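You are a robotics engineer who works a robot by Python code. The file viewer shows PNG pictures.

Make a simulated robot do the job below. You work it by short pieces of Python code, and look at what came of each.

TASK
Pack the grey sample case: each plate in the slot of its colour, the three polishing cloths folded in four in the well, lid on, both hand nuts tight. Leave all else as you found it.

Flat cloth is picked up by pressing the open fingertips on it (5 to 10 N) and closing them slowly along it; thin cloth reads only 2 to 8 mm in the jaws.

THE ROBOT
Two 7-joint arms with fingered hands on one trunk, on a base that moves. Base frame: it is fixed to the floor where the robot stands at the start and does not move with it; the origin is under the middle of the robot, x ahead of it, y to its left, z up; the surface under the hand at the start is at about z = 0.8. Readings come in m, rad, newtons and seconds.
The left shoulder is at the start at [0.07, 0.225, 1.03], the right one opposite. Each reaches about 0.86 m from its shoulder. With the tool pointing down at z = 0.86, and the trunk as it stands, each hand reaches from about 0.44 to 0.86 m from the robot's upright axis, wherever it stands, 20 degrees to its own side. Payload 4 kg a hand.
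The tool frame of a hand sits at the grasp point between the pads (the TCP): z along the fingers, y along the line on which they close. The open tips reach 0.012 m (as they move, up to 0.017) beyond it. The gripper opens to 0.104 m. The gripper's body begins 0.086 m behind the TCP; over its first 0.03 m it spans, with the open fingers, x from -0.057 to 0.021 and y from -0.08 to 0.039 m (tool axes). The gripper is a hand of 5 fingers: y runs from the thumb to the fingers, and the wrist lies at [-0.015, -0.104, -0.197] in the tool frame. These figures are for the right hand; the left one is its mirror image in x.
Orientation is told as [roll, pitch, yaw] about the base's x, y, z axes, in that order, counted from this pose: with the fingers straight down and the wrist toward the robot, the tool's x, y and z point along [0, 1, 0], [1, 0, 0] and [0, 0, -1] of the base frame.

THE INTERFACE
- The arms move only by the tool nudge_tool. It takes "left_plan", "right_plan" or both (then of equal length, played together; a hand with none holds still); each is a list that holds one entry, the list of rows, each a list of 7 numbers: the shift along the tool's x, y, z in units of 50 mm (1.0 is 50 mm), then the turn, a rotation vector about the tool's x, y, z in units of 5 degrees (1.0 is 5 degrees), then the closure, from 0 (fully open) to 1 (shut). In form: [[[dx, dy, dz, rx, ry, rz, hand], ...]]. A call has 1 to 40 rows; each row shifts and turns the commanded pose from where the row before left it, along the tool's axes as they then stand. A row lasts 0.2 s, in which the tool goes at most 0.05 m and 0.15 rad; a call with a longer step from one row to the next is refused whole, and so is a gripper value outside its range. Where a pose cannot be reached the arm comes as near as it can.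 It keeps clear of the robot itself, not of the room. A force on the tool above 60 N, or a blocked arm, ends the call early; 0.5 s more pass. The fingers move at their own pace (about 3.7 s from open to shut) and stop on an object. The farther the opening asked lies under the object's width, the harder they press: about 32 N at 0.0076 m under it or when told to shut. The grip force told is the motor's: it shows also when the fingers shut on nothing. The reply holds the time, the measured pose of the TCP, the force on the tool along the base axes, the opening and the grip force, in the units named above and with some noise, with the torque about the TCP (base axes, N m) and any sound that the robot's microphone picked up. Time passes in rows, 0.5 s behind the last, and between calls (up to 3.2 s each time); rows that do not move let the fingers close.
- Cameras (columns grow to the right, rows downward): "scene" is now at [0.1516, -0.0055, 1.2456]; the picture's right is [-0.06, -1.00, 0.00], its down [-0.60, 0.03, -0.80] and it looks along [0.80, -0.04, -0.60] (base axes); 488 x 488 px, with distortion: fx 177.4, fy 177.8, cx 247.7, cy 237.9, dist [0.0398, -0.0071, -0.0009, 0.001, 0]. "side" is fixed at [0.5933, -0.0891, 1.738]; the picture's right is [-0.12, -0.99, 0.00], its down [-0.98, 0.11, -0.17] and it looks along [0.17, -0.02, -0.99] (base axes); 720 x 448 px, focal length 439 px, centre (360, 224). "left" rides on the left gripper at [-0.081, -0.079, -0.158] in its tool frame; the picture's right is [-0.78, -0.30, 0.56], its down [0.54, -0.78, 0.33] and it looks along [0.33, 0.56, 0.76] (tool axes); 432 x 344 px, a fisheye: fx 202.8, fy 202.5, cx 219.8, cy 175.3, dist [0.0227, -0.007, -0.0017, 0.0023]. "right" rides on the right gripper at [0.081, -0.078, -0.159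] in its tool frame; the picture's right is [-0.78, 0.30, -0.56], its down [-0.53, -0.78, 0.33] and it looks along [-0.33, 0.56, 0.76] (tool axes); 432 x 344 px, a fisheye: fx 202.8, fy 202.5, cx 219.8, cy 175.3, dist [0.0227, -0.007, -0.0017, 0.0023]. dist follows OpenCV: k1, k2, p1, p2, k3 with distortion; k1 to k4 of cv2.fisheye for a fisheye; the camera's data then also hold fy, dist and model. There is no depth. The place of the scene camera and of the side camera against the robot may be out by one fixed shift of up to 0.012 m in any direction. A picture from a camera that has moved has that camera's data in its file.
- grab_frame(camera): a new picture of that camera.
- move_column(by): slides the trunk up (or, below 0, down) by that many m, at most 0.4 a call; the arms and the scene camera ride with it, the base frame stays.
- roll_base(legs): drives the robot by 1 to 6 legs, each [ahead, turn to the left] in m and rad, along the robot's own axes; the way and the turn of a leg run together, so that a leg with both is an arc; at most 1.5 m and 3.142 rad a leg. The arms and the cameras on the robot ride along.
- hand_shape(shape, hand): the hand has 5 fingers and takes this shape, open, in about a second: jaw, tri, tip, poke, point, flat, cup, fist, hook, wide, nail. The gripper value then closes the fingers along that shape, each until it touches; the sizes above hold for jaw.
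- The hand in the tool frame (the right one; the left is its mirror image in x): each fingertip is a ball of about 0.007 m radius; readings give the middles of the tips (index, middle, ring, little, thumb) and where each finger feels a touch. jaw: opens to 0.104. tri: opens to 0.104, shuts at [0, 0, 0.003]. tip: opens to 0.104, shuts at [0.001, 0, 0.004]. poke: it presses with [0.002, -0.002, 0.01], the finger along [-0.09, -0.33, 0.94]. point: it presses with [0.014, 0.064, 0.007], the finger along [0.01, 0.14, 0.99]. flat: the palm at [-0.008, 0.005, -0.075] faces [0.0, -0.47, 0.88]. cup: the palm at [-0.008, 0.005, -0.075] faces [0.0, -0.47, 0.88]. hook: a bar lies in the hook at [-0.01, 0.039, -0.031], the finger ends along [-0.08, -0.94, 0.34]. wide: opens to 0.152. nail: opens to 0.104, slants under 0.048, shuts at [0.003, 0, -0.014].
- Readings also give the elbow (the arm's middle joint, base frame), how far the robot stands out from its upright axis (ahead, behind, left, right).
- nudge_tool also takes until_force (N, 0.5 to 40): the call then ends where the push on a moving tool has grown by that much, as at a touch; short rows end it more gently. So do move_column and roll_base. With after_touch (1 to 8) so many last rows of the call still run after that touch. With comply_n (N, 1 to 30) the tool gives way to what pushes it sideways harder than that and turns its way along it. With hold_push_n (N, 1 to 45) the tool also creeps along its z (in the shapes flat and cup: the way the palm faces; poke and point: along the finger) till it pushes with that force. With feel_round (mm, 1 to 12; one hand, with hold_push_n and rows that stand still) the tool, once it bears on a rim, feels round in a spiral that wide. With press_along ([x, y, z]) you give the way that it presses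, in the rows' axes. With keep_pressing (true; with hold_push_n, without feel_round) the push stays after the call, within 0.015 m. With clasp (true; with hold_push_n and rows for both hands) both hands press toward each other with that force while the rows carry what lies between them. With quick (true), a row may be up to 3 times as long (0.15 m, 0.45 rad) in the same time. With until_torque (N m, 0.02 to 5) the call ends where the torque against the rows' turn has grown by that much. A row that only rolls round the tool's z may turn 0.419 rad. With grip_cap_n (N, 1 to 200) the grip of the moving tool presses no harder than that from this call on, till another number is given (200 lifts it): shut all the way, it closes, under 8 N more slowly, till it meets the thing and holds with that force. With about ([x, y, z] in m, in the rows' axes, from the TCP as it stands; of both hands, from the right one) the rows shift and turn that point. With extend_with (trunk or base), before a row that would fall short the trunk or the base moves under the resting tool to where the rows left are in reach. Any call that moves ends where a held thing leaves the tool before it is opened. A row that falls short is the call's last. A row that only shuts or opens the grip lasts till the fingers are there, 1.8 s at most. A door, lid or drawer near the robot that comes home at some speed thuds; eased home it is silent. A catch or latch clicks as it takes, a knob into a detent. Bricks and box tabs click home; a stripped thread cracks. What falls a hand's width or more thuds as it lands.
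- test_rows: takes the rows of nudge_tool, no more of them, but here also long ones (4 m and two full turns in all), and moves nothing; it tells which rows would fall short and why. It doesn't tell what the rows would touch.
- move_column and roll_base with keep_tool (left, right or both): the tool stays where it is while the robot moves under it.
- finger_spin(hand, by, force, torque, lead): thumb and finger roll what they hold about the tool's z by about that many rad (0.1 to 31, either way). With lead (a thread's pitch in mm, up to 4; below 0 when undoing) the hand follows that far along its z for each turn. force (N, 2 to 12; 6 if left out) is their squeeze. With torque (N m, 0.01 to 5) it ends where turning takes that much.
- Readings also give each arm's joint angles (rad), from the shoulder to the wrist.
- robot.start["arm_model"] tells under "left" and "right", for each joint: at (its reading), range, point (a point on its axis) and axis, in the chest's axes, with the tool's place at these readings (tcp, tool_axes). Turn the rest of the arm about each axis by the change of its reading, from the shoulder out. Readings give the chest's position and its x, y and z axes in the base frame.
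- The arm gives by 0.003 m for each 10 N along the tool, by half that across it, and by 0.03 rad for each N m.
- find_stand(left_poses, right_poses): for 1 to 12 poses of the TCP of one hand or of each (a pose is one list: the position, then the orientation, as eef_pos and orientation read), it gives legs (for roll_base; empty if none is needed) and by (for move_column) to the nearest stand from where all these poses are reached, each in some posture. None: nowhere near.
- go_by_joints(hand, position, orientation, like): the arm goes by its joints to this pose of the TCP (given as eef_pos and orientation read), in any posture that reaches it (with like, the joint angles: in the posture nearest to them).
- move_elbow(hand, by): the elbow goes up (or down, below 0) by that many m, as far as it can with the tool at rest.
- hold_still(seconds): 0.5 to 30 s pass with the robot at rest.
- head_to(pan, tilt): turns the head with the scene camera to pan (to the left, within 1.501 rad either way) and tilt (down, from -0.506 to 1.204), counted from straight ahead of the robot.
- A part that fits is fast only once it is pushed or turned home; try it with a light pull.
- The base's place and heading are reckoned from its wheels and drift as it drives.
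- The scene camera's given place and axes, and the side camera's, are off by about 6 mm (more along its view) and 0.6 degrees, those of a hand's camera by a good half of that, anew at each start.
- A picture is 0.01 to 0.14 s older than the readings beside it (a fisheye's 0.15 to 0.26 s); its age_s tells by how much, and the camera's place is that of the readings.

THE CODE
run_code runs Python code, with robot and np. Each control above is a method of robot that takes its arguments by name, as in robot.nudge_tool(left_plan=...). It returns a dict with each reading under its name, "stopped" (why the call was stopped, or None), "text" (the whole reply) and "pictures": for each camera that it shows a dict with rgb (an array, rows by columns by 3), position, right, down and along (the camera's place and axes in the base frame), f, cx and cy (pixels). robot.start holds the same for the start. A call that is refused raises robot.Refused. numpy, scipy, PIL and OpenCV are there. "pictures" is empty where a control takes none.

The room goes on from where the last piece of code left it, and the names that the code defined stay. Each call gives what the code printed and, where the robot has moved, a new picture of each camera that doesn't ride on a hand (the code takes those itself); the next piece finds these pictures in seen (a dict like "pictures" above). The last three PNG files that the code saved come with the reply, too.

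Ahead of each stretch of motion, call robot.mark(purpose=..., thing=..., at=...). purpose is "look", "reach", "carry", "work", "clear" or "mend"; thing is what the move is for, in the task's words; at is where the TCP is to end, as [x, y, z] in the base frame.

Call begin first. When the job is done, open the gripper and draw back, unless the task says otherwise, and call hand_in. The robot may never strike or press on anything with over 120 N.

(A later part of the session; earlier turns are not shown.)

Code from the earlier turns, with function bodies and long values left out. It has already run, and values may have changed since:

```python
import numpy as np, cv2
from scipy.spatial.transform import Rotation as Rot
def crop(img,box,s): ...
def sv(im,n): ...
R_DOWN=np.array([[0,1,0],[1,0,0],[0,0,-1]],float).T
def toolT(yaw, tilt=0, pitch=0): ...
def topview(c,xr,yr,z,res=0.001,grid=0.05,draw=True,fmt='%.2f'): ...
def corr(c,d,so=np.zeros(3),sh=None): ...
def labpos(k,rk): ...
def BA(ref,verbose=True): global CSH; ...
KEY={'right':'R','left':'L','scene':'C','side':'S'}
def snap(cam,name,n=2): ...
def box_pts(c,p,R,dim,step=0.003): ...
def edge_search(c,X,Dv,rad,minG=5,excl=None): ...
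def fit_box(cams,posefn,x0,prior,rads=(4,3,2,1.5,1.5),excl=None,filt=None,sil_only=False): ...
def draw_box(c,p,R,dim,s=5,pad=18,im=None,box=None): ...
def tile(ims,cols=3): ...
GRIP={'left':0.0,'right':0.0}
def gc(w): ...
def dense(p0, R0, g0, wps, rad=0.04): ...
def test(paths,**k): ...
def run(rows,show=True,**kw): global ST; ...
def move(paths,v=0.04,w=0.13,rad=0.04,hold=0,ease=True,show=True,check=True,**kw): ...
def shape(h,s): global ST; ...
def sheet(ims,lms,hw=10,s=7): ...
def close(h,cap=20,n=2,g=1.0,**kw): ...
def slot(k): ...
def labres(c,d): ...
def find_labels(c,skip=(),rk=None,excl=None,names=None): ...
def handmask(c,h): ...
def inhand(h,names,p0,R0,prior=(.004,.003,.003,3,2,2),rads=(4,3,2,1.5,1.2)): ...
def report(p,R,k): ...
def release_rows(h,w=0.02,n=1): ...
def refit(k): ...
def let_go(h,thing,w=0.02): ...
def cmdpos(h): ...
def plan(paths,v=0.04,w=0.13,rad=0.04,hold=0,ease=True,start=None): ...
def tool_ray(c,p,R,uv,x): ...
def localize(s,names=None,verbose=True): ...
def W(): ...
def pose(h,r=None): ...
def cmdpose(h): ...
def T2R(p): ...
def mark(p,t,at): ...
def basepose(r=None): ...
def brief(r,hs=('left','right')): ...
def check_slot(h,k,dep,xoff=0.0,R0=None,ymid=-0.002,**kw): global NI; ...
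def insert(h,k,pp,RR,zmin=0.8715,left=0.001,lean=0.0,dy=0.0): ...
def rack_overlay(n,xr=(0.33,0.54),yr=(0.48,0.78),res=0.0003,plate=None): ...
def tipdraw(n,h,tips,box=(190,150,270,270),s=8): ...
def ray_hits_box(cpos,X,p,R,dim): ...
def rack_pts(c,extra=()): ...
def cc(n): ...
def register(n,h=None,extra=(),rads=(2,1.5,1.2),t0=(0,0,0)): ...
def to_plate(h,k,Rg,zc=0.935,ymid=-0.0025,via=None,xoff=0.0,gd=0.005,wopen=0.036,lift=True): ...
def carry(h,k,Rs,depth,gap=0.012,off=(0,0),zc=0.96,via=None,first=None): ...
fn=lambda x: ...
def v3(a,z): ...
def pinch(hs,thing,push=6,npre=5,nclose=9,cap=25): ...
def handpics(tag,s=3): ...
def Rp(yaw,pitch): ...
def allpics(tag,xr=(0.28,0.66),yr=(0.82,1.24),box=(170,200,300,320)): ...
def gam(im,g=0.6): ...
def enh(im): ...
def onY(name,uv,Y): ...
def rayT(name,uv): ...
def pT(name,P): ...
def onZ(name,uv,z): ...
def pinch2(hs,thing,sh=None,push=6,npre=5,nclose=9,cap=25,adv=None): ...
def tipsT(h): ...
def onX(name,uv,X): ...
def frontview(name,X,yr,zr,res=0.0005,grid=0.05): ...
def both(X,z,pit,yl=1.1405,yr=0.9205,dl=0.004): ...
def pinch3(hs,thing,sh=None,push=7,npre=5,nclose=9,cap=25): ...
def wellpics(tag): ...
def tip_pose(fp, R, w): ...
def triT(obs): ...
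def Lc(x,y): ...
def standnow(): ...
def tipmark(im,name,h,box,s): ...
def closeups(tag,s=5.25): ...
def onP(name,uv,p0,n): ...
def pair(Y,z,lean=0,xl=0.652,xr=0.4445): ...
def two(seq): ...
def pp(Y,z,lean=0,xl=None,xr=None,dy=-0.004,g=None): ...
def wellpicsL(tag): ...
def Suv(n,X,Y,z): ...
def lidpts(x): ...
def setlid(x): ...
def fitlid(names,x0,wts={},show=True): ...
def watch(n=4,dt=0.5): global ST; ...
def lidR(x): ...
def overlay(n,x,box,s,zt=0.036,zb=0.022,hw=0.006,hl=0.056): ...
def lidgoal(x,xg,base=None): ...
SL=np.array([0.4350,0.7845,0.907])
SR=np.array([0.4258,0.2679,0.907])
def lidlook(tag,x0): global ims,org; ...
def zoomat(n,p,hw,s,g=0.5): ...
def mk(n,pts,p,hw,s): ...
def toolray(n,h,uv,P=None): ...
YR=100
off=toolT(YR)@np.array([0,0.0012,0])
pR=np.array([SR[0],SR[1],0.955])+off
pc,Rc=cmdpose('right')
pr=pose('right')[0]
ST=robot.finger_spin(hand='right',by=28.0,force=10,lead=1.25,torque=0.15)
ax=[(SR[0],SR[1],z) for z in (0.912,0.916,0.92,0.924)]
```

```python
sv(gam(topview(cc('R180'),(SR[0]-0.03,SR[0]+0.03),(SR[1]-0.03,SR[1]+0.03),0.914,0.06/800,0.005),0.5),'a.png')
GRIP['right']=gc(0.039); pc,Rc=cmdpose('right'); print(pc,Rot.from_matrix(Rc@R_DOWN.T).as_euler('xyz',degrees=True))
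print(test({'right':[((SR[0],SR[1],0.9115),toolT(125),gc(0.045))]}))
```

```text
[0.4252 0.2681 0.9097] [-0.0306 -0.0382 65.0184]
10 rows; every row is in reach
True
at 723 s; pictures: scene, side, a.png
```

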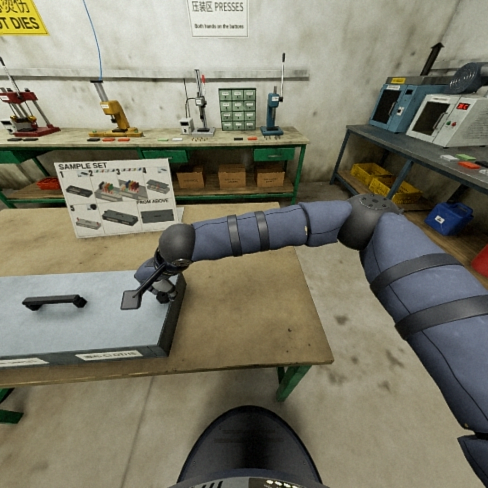

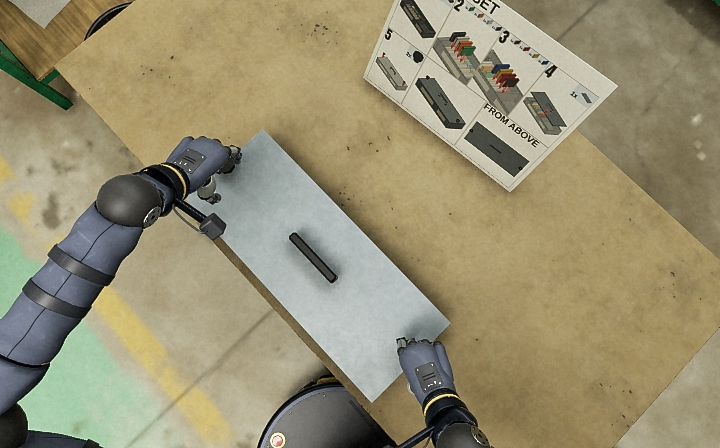

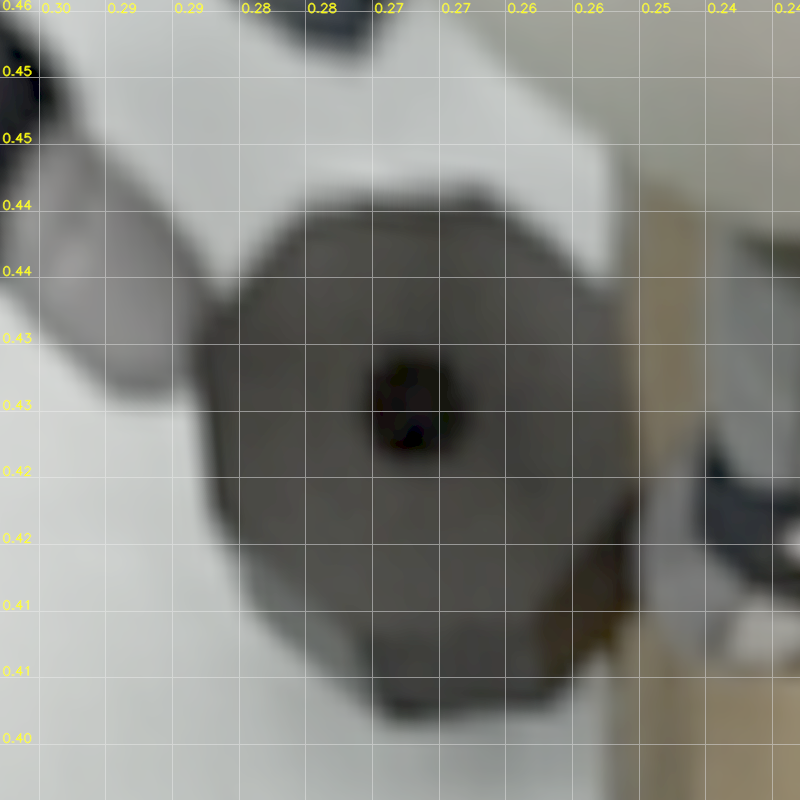

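```python
mark('work','hand nut',(0.4255,0.2678,0.911))
move({'right':[((0.4255,0.2678,0.911),toolT(98),gc(0.044))]},v=0.004,w=0.1)
close('right',200,n=1); M0=ST['right_moment']
run({'right':[[0,0,0,0,0,1.0,1.0]]*8+[[0,0,0,0,0,0.5,1.0]]*14},until_torque=0.8)
print(np.round(ST['right_fingertips'],4)[[0,4]].tolist(),ST['right_moment'],M0)
snap('right','R181',8)
sv(np.hstack([gam(topview(cc(n),(SR[0]-0.03,SR[0]+0.03),(SR[1]-0.03,SR[1]+0.03),0.914,0.06/800,0.005),0.5) for n in ('R180','R181')]),'a.png')
```

```text
t 724.9 stopped: None base [ 0.0126  0.0795 -3.5988] chest z 1.1041
right T [0.426  0.2688 0.9108] oriT [ 0.  -0.1 98. ] F_T [ 0.8  0.7 -0.7] M [-0.02  0.08  0.15] open 0.0449 grip 0.1 q [ 1.53 -0.03 -1.52  1.48  1.72 -1.   -0.31] elb [ 0.36 -0.14  1.09]
t 726.4 stopped: None base [ 0.0126  0.0795 -3.5988] chest z 1.1086
right T [0.426  0.2675 0.9103] oriT [ 0.  -0.1 97.9] F_T [ 2.1 -1.4 -0.2] M [-0.03  0.32  0.05] open 0.0253 grip 32.1 q [ 1.53 -0.03 -1.53  1.48  1.71 -0.99 -0.31] elb [ 0.36 -0.14  1.1 ]
  > left_mean force: [0.27, 0.3, 0.71]
  > right_mean force: [0.75, -0.91, -0.3]
  > right_touch: [[0.0004, 0.0166, 0.0022], -, -, -, [-0.0008, -0.0165, 0.0026]]
t 730.2 stopped: stopped in row 12 (right hand): the torque grew by the amount asked; the commanded pose is now the measured one base [ 0.0126  0.0795 -3.5988] chest z 1.1086
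right T [0.4245 0.2693 0.9102] oriT [ 0.3 -0.2 53. ] F_T [-0.1 -1.7  1. ] M [ 0.14 -0.21  0.42] open 0.0236 grip 32.0 q [ 1.63 -0.05 -1.62  1.73  1.11 -1.07  0.94] elb [ 0.36 -0.13  1.13]
  > right_touch: [[0.0013, 0.0156, 0.0032], -, -, -, [-0.0069, -0.0165, 0.0019]]
[[0.0033, 0.0188, 0.0033], [-0.0088, -0.0219, 0.0026]] [-0.08, -0.24, 0.42] [0.23, 0.22, 0.05]
at 730 s; pictures: scene, side, a.png
```

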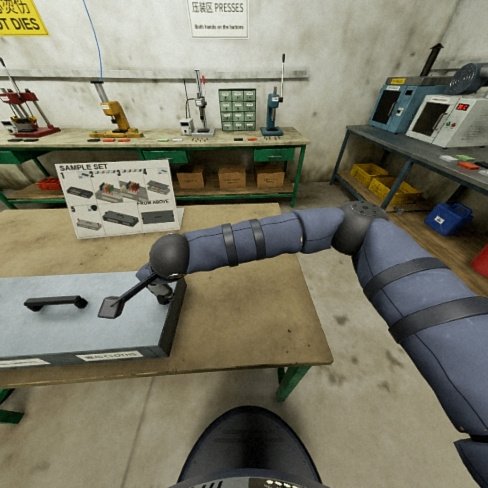

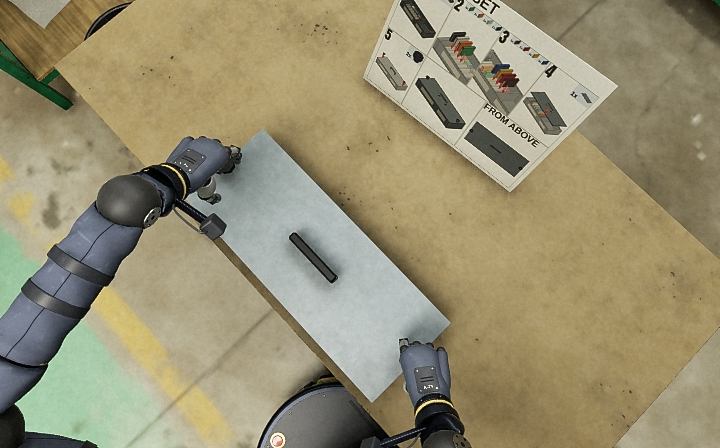

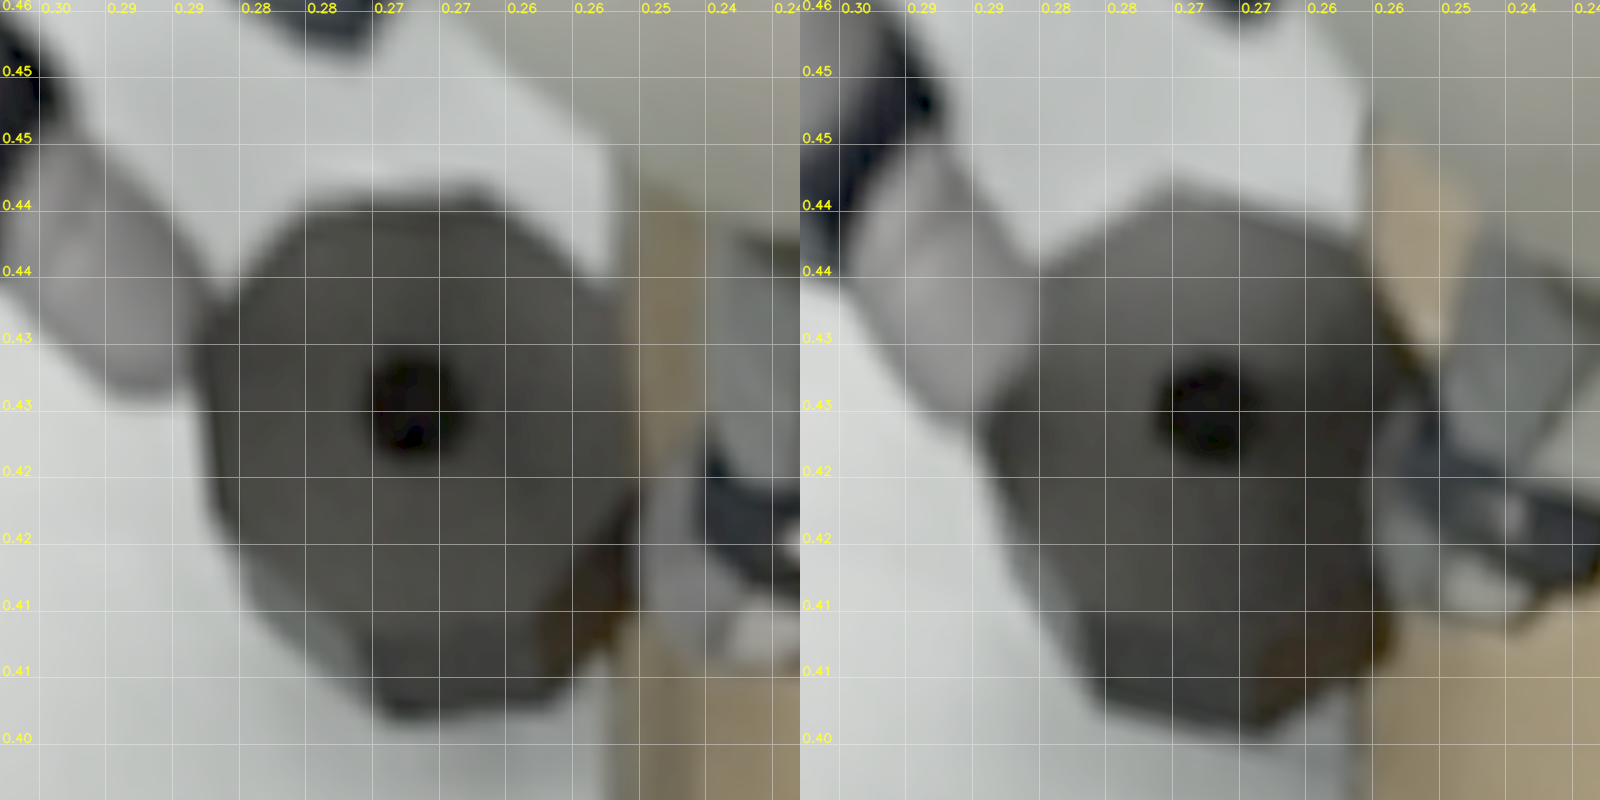

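```python
mark('work','hand nut',(0.4255,0.2678,0.911))
run({'right':[[0,0,0,0,0,0.4,1.0]]*8+[[0,0,0,0,0,0,1.0]]*1})
print(np.round(ST['right_fingertips'],4)[[0,4]].tolist(),ST['right_moment'])
snap('right','R182',8)
sv(np.hstack([gam(topview(cc(n),(SR[0]-0.03,SR[0]+0.03),(SR[1]-0.03,SR[1]+0.03),0.914,0.06/800,0.005),0.5) for n in ('R181','R182')]),'a.png')
```

```text
t 732.2 stopped: None base [ 0.0126  0.0795 -3.5988] chest z 1.1073
right T [0.4238 0.2709 0.9099] oriT [ 0.7 -0.2 37.4] F_T [-0.3  5.7  0.3] M [-0.01  0.03  0.69] open 0.0231 grip 31.7 q [ 1.62 -0.11 -1.61  1.74  1.   -1.25  1.25] elb [ 0.35 -0.11  1.12]
  > right_touch: [[0.002, 0.016, 0.0028], -, -, -, [-0.0118, -0.0162, 0.0009]]
[[0.0036, 0.0183, 0.003], [-0.0133, -0.0194, 0.0006]] [0.02, 0.03, 0.69]
at 732 s; pictures: scene, side, a.png
```

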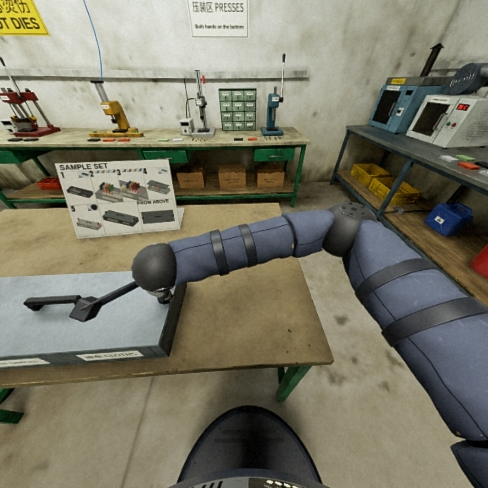

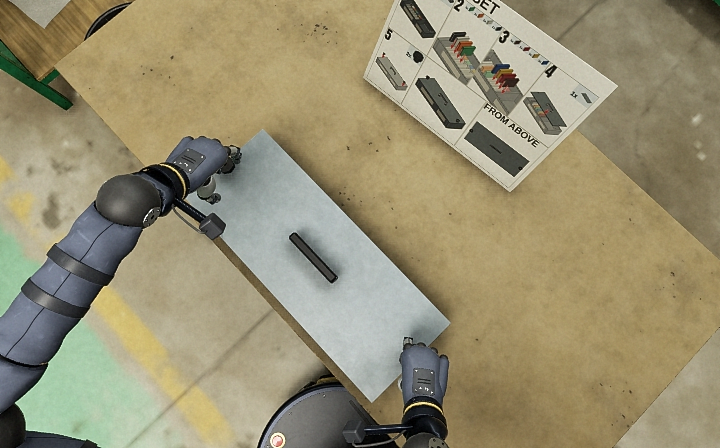

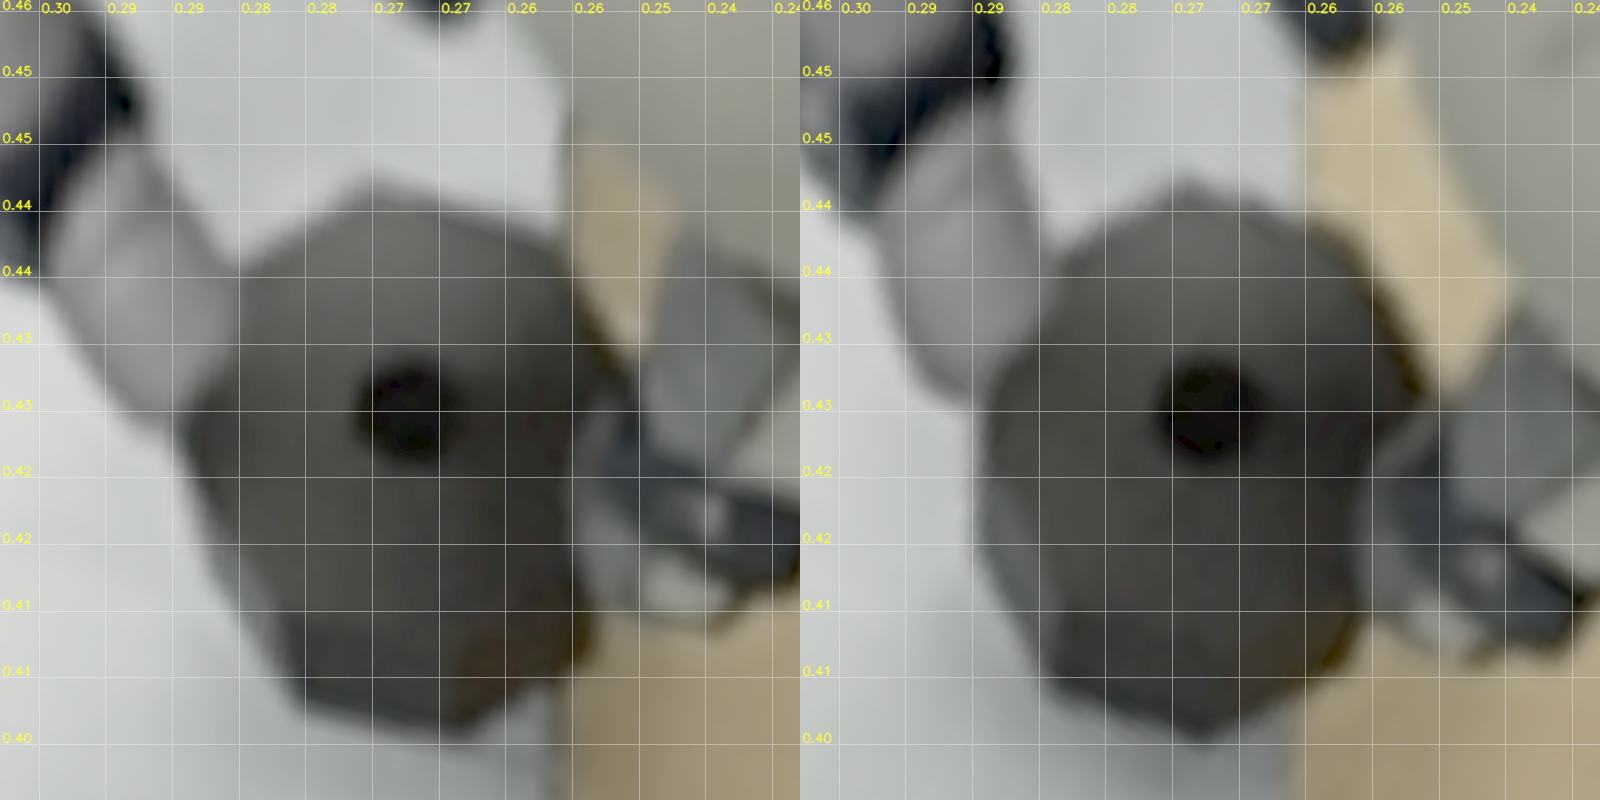

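```python
mark('work','hand nut',(0.4255,0.2678,0.911))
run({'right':[[0,0,0,0,0,0.4,1.0]]*6+[[0,0,0,0,0,0,1.0]]*1})
print(np.round(ST['right_fingertips'],4)[[0,4]].tolist(),ST['right_moment'])
snap('right','R183',8)
sv(np.hstack([gam(topview(cc(n),(SR[0]-0.03,SR[0]+0.03),(SR[1]-0.03,SR[1]+0.03),0.914,0.06/800,0.005),0.5) for n in ('R182','R183')]),'a.png')
```

```text
t 733.9 stopped: None base [ 0.0126  0.0795 -3.5988] chest z 1.1074
right T [0.4245 0.2728 0.9096] oriT [ 1.  -0.4 25.6] F_T [-0.2  7.2 -1.8] M [ 0.42 -0.33  1.02] open 0.0217 grip 32.2 q [ 1.62 -0.16 -1.61  1.72  0.97 -1.39  1.46] elb [ 0.35 -0.09  1.12]
  > right_touch: [[0.0023, 0.0144, 0.003], -, -, -, [-0.0144, -0.0167, 0.0006]]
[[0.005, 0.0168, 0.0033], [-0.0168, -0.0188, -0.0003]] [0.0, -0.53, 1.02]
at 734 s; pictures: scene, side, a.png
```

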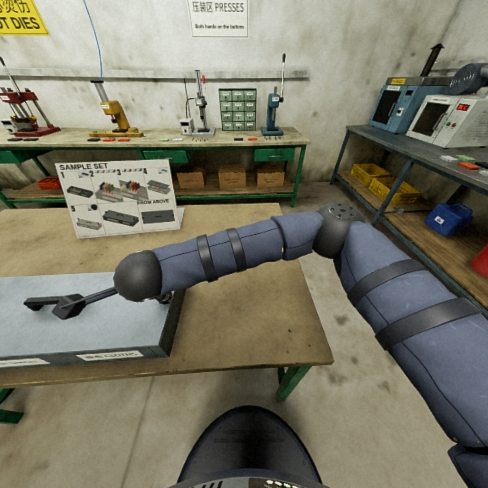

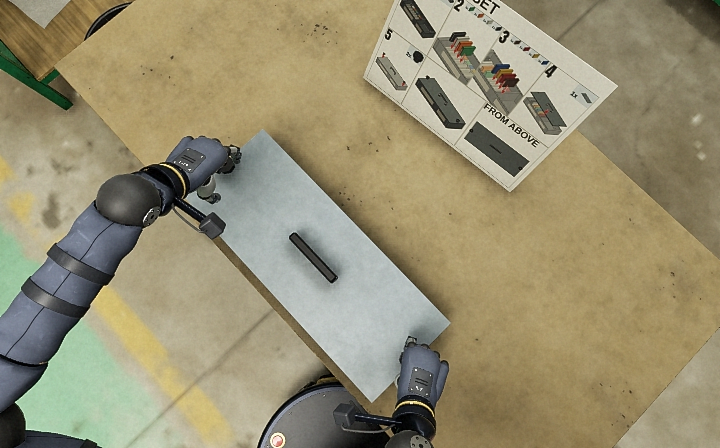

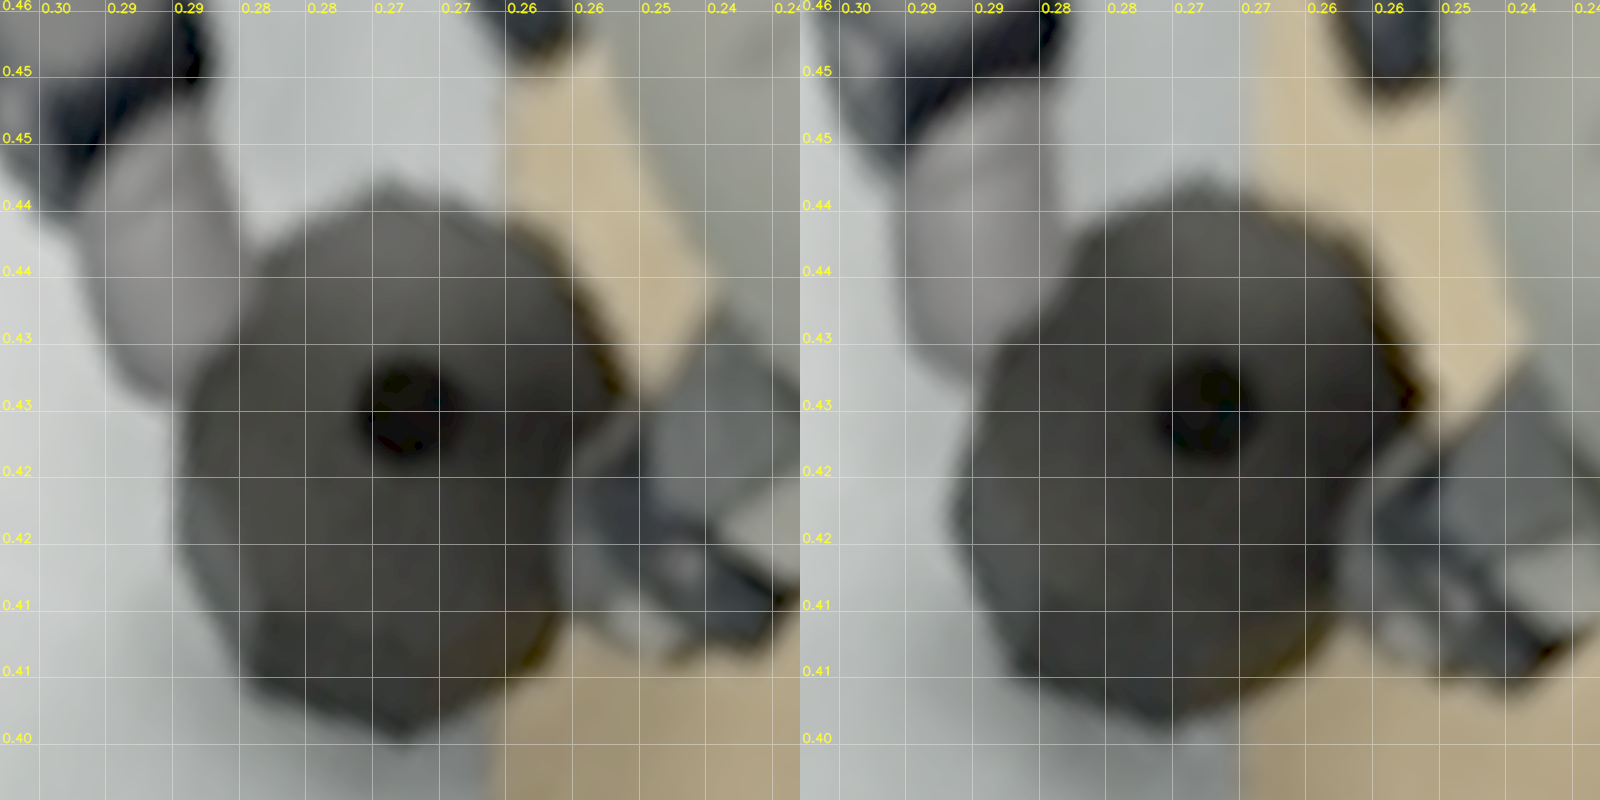

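```python
mark('clear','hand nut',(0.42,-0.03,1.03))
move({'right':[((0.4255,0.2678,0.911),toolT(50),gc(0.048))]},v=0.005,w=0.07,hold=2)
paths={'right':[((0.4255,0.2678,0.955),toolT(50),gc(0.055)),((0.44,0.14,1.01),toolT(42),gc(0.08)),((0.45,-0.03,1.03),toolT(35),0.0)],
       'left':[((0.41,0.72,1.02),toolT(24),gc(0.07)),((0.33,0.72,1.05),toolT(38),gc(0.09)),((0.27,0.72,1.06),toolT(50),0.0)]}
move(paths,v=0.035,hold=3)
for cam in ('side','scene','left','right'): snap(cam,KEY[cam]+'184',6)
sv(topview(cc('S184'),(0.25,0.95),(0.1,0.95),0.888,0.00055,0.05),'a.png')
sv(np.hstack([crop(cc(n)['rgb'],(0,0,432,344),2) for n in ('L184','R184')]),'b.png')
sv(gam(crop(cc('C184')['rgb'],(0,240,220,390),6),0.8),'c.png')
```

```text
t 737.1 stopped: None base [ 0.0126  0.0795 -3.5988] chest z 1.1074
right T [0.4253 0.2686 0.9112] oriT [-0.1  0.  50. ] F_T [ 1.7  1.6 -1.7] M [-0.01  0.08  0.28] open 0.048 grip 0.0 q [ 1.6  -0.06 -1.59  1.73  1.07 -1.14  0.98] elb [ 0.36 -0.13  1.12]
  > left_mean force: [-0.99, -0.36, 0.67]
  > right_mean force: [2.2, -0.39, -1.7]
t 740.9 stopped: None base [ 0.0126  0.0795 -3.5988] chest z 1.1077
right T [ 0.4503 -0.0293  1.0303] oriT [ 0.  -0.3 35.1] F_T [ 1.   1.  -0.5] M [-0.03  0.15  0.07] open 0.1016 grip 0.0 q [ 1.76  0.83 -1.36  2.19  1.45 -1.29  0.75] elb [ 0.25 -0.39  1.16]
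left T [0.2696 0.7197 1.0595] oriT [-0.1 -0.1 50. ] F_T [0.6 1.9 1. ] M [-0.3   0.06  0.02] open 0.098 grip 0.0 q [ 1.08  2.45 -1.02  1.96  1.63 -1.08  0.64] elb [-0.14  0.54  1.23]
  > left_mean force: [1.74, 0.62, 0.96]
  > right_mean force: [1.52, -0.24, -0.46]
at 742 s; pictures: scene, side, a.png, b.png, c.png
```

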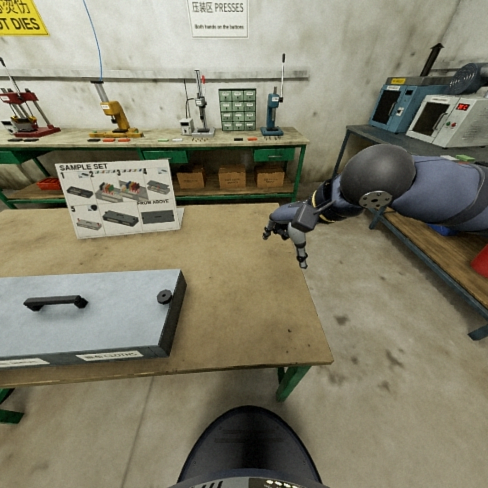

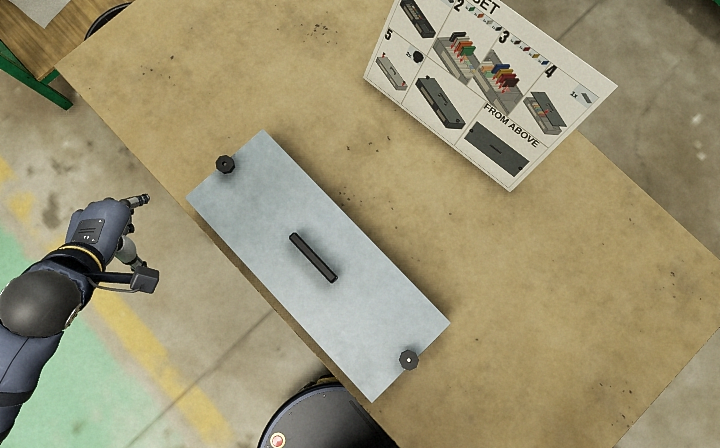

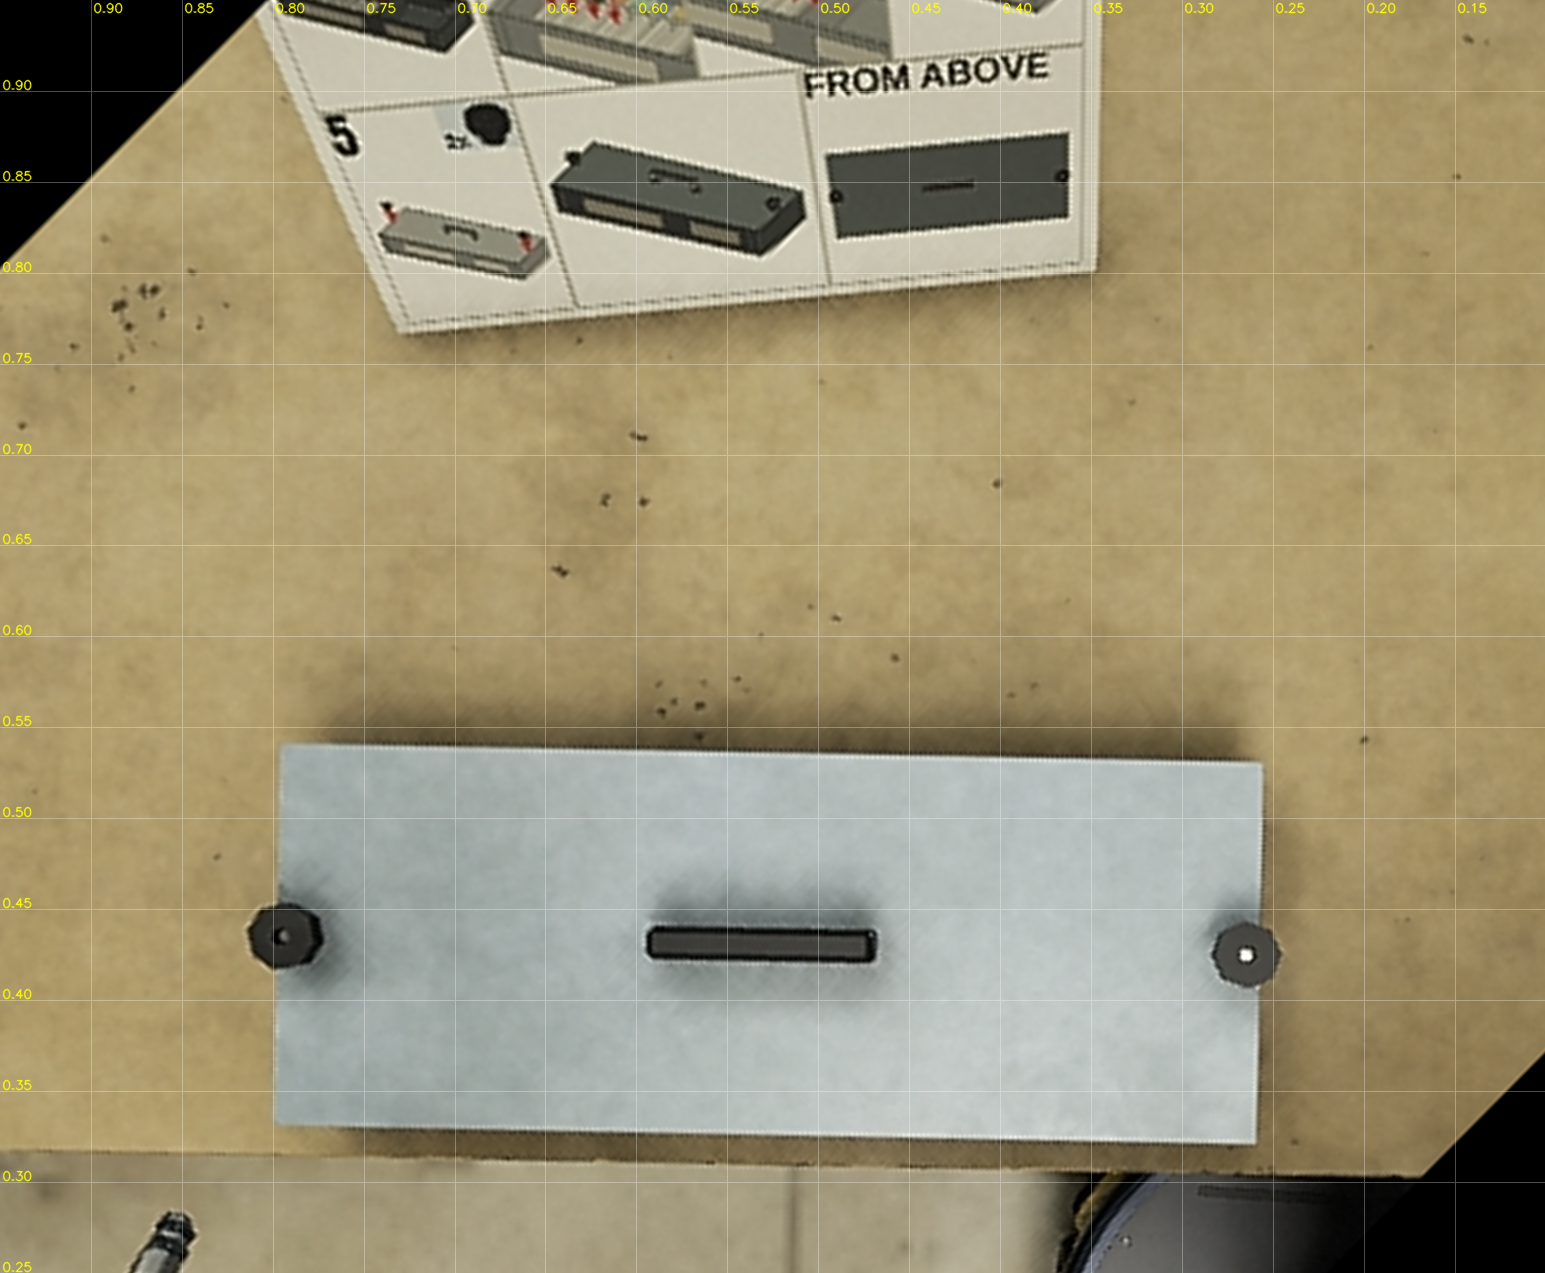

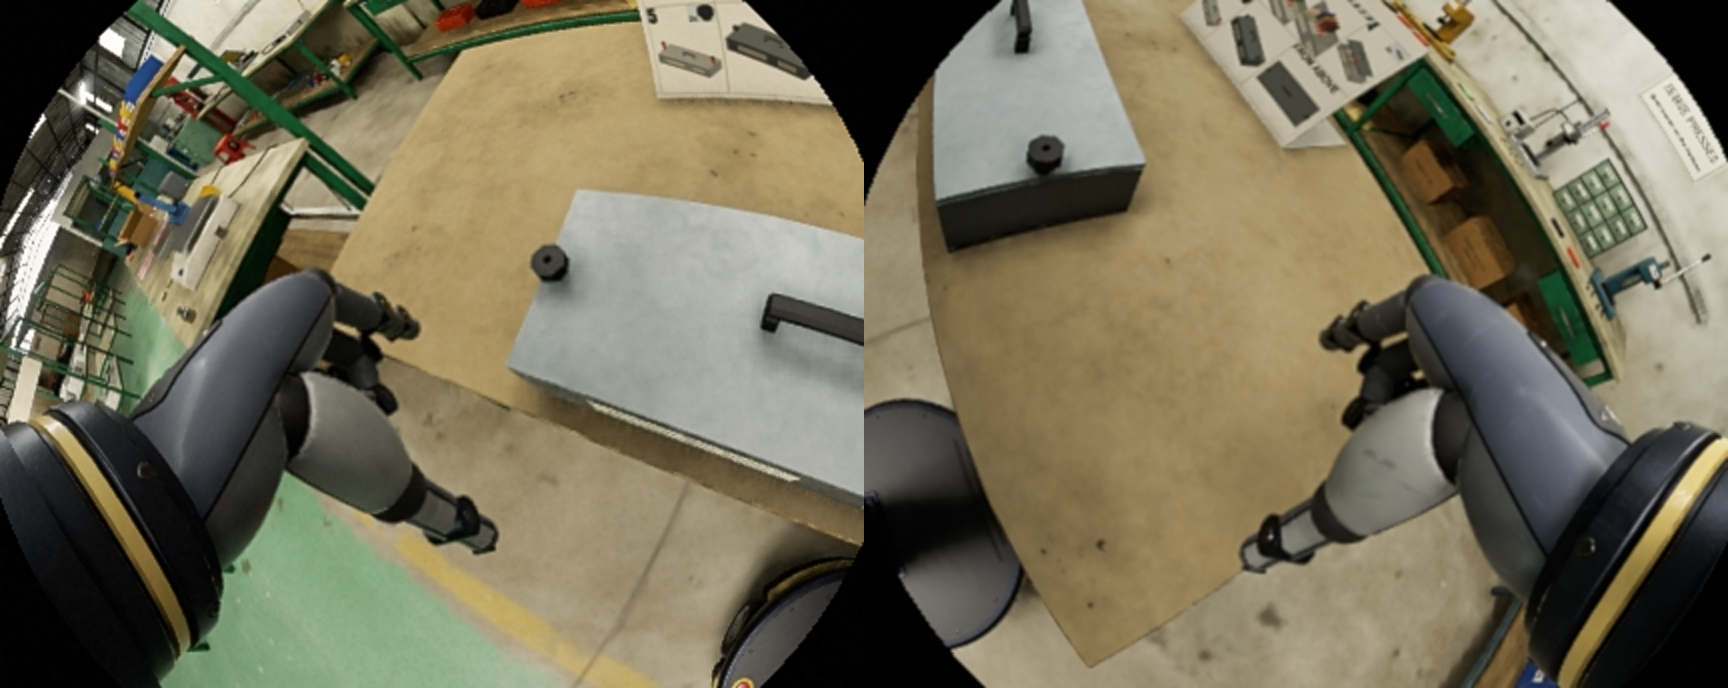

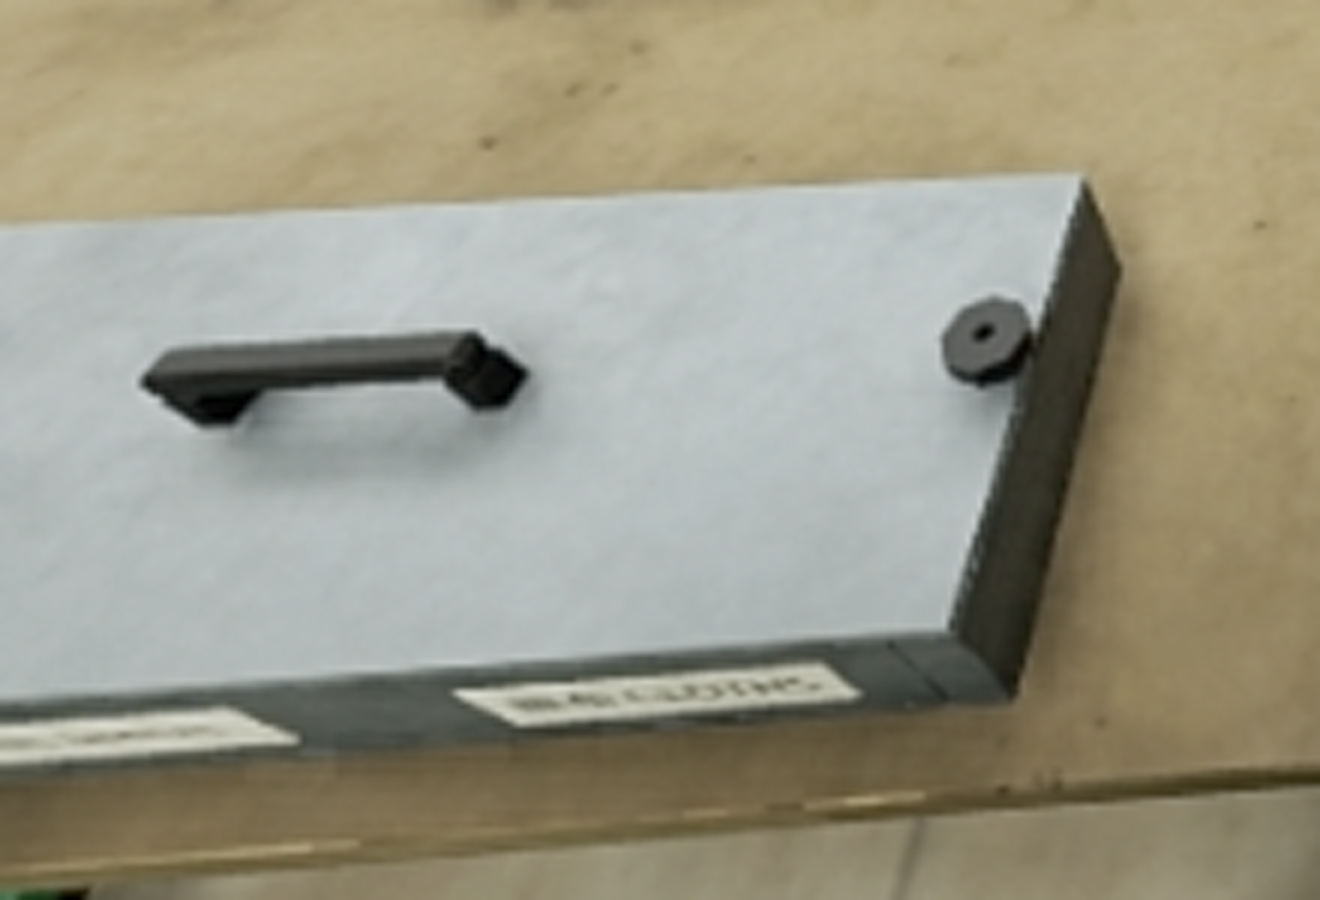

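```python
print('left nut top',triT([('L184',(547/2-.5,260/2-.5)),('S184',Suv('S184',0.4352,0.7955,0.888))]))
print('right nut top',triT([('R184',((1045-864)/2-.5,149/2-.5)),('C184',(984/6-.5,240+331/6-.5)),('S184',Suv('S184',0.4248,0.2647,0.888))]))
a=np.array(robot.start['pictures']['side']['rgb']); b=cc('S184')['rgb']
sv(np.hstack([a,b]),'a.png')
sv(np.hstack([zoomat('R184',(SR[0],SR[1],0.9),22,16,0.5)[0],zoomat('L184',(SL[0],SL[1],0.9),22,16,0.5)[0]]),'b.png')
```

```text
left nut top (array([0.4351, 0.7851, 0.9138]), [0.0011, 0.0011])
right nut top (array([0.4256, 0.2687, 0.9135]), [0.0017, 0.0018, 0.0004])
at 742 s; pictures: a.png, b.png
```

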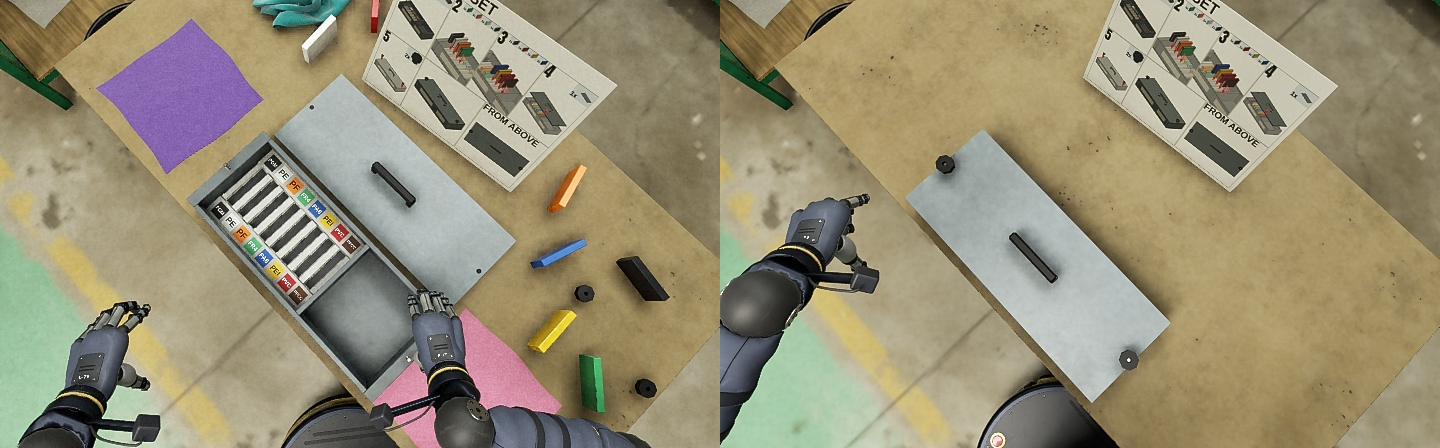

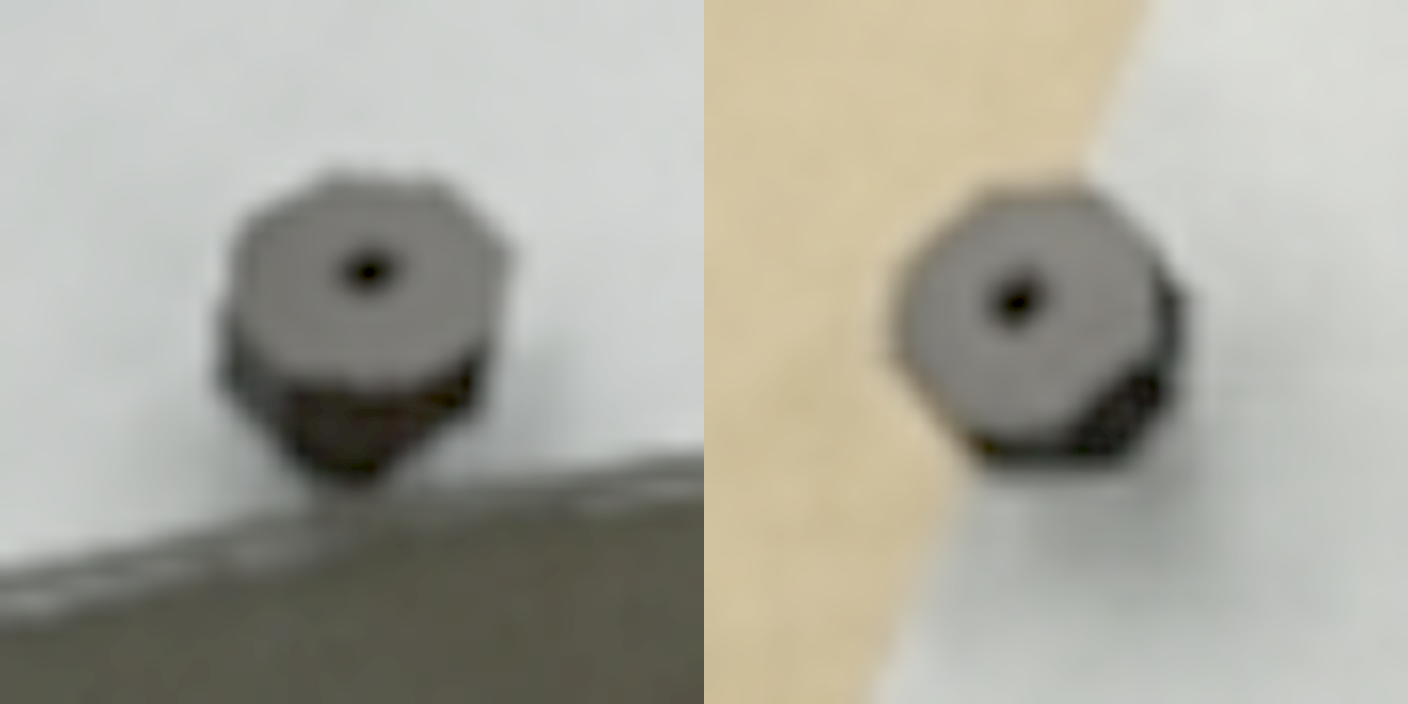

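Request:
hand_in()

```text
Handed in.
```

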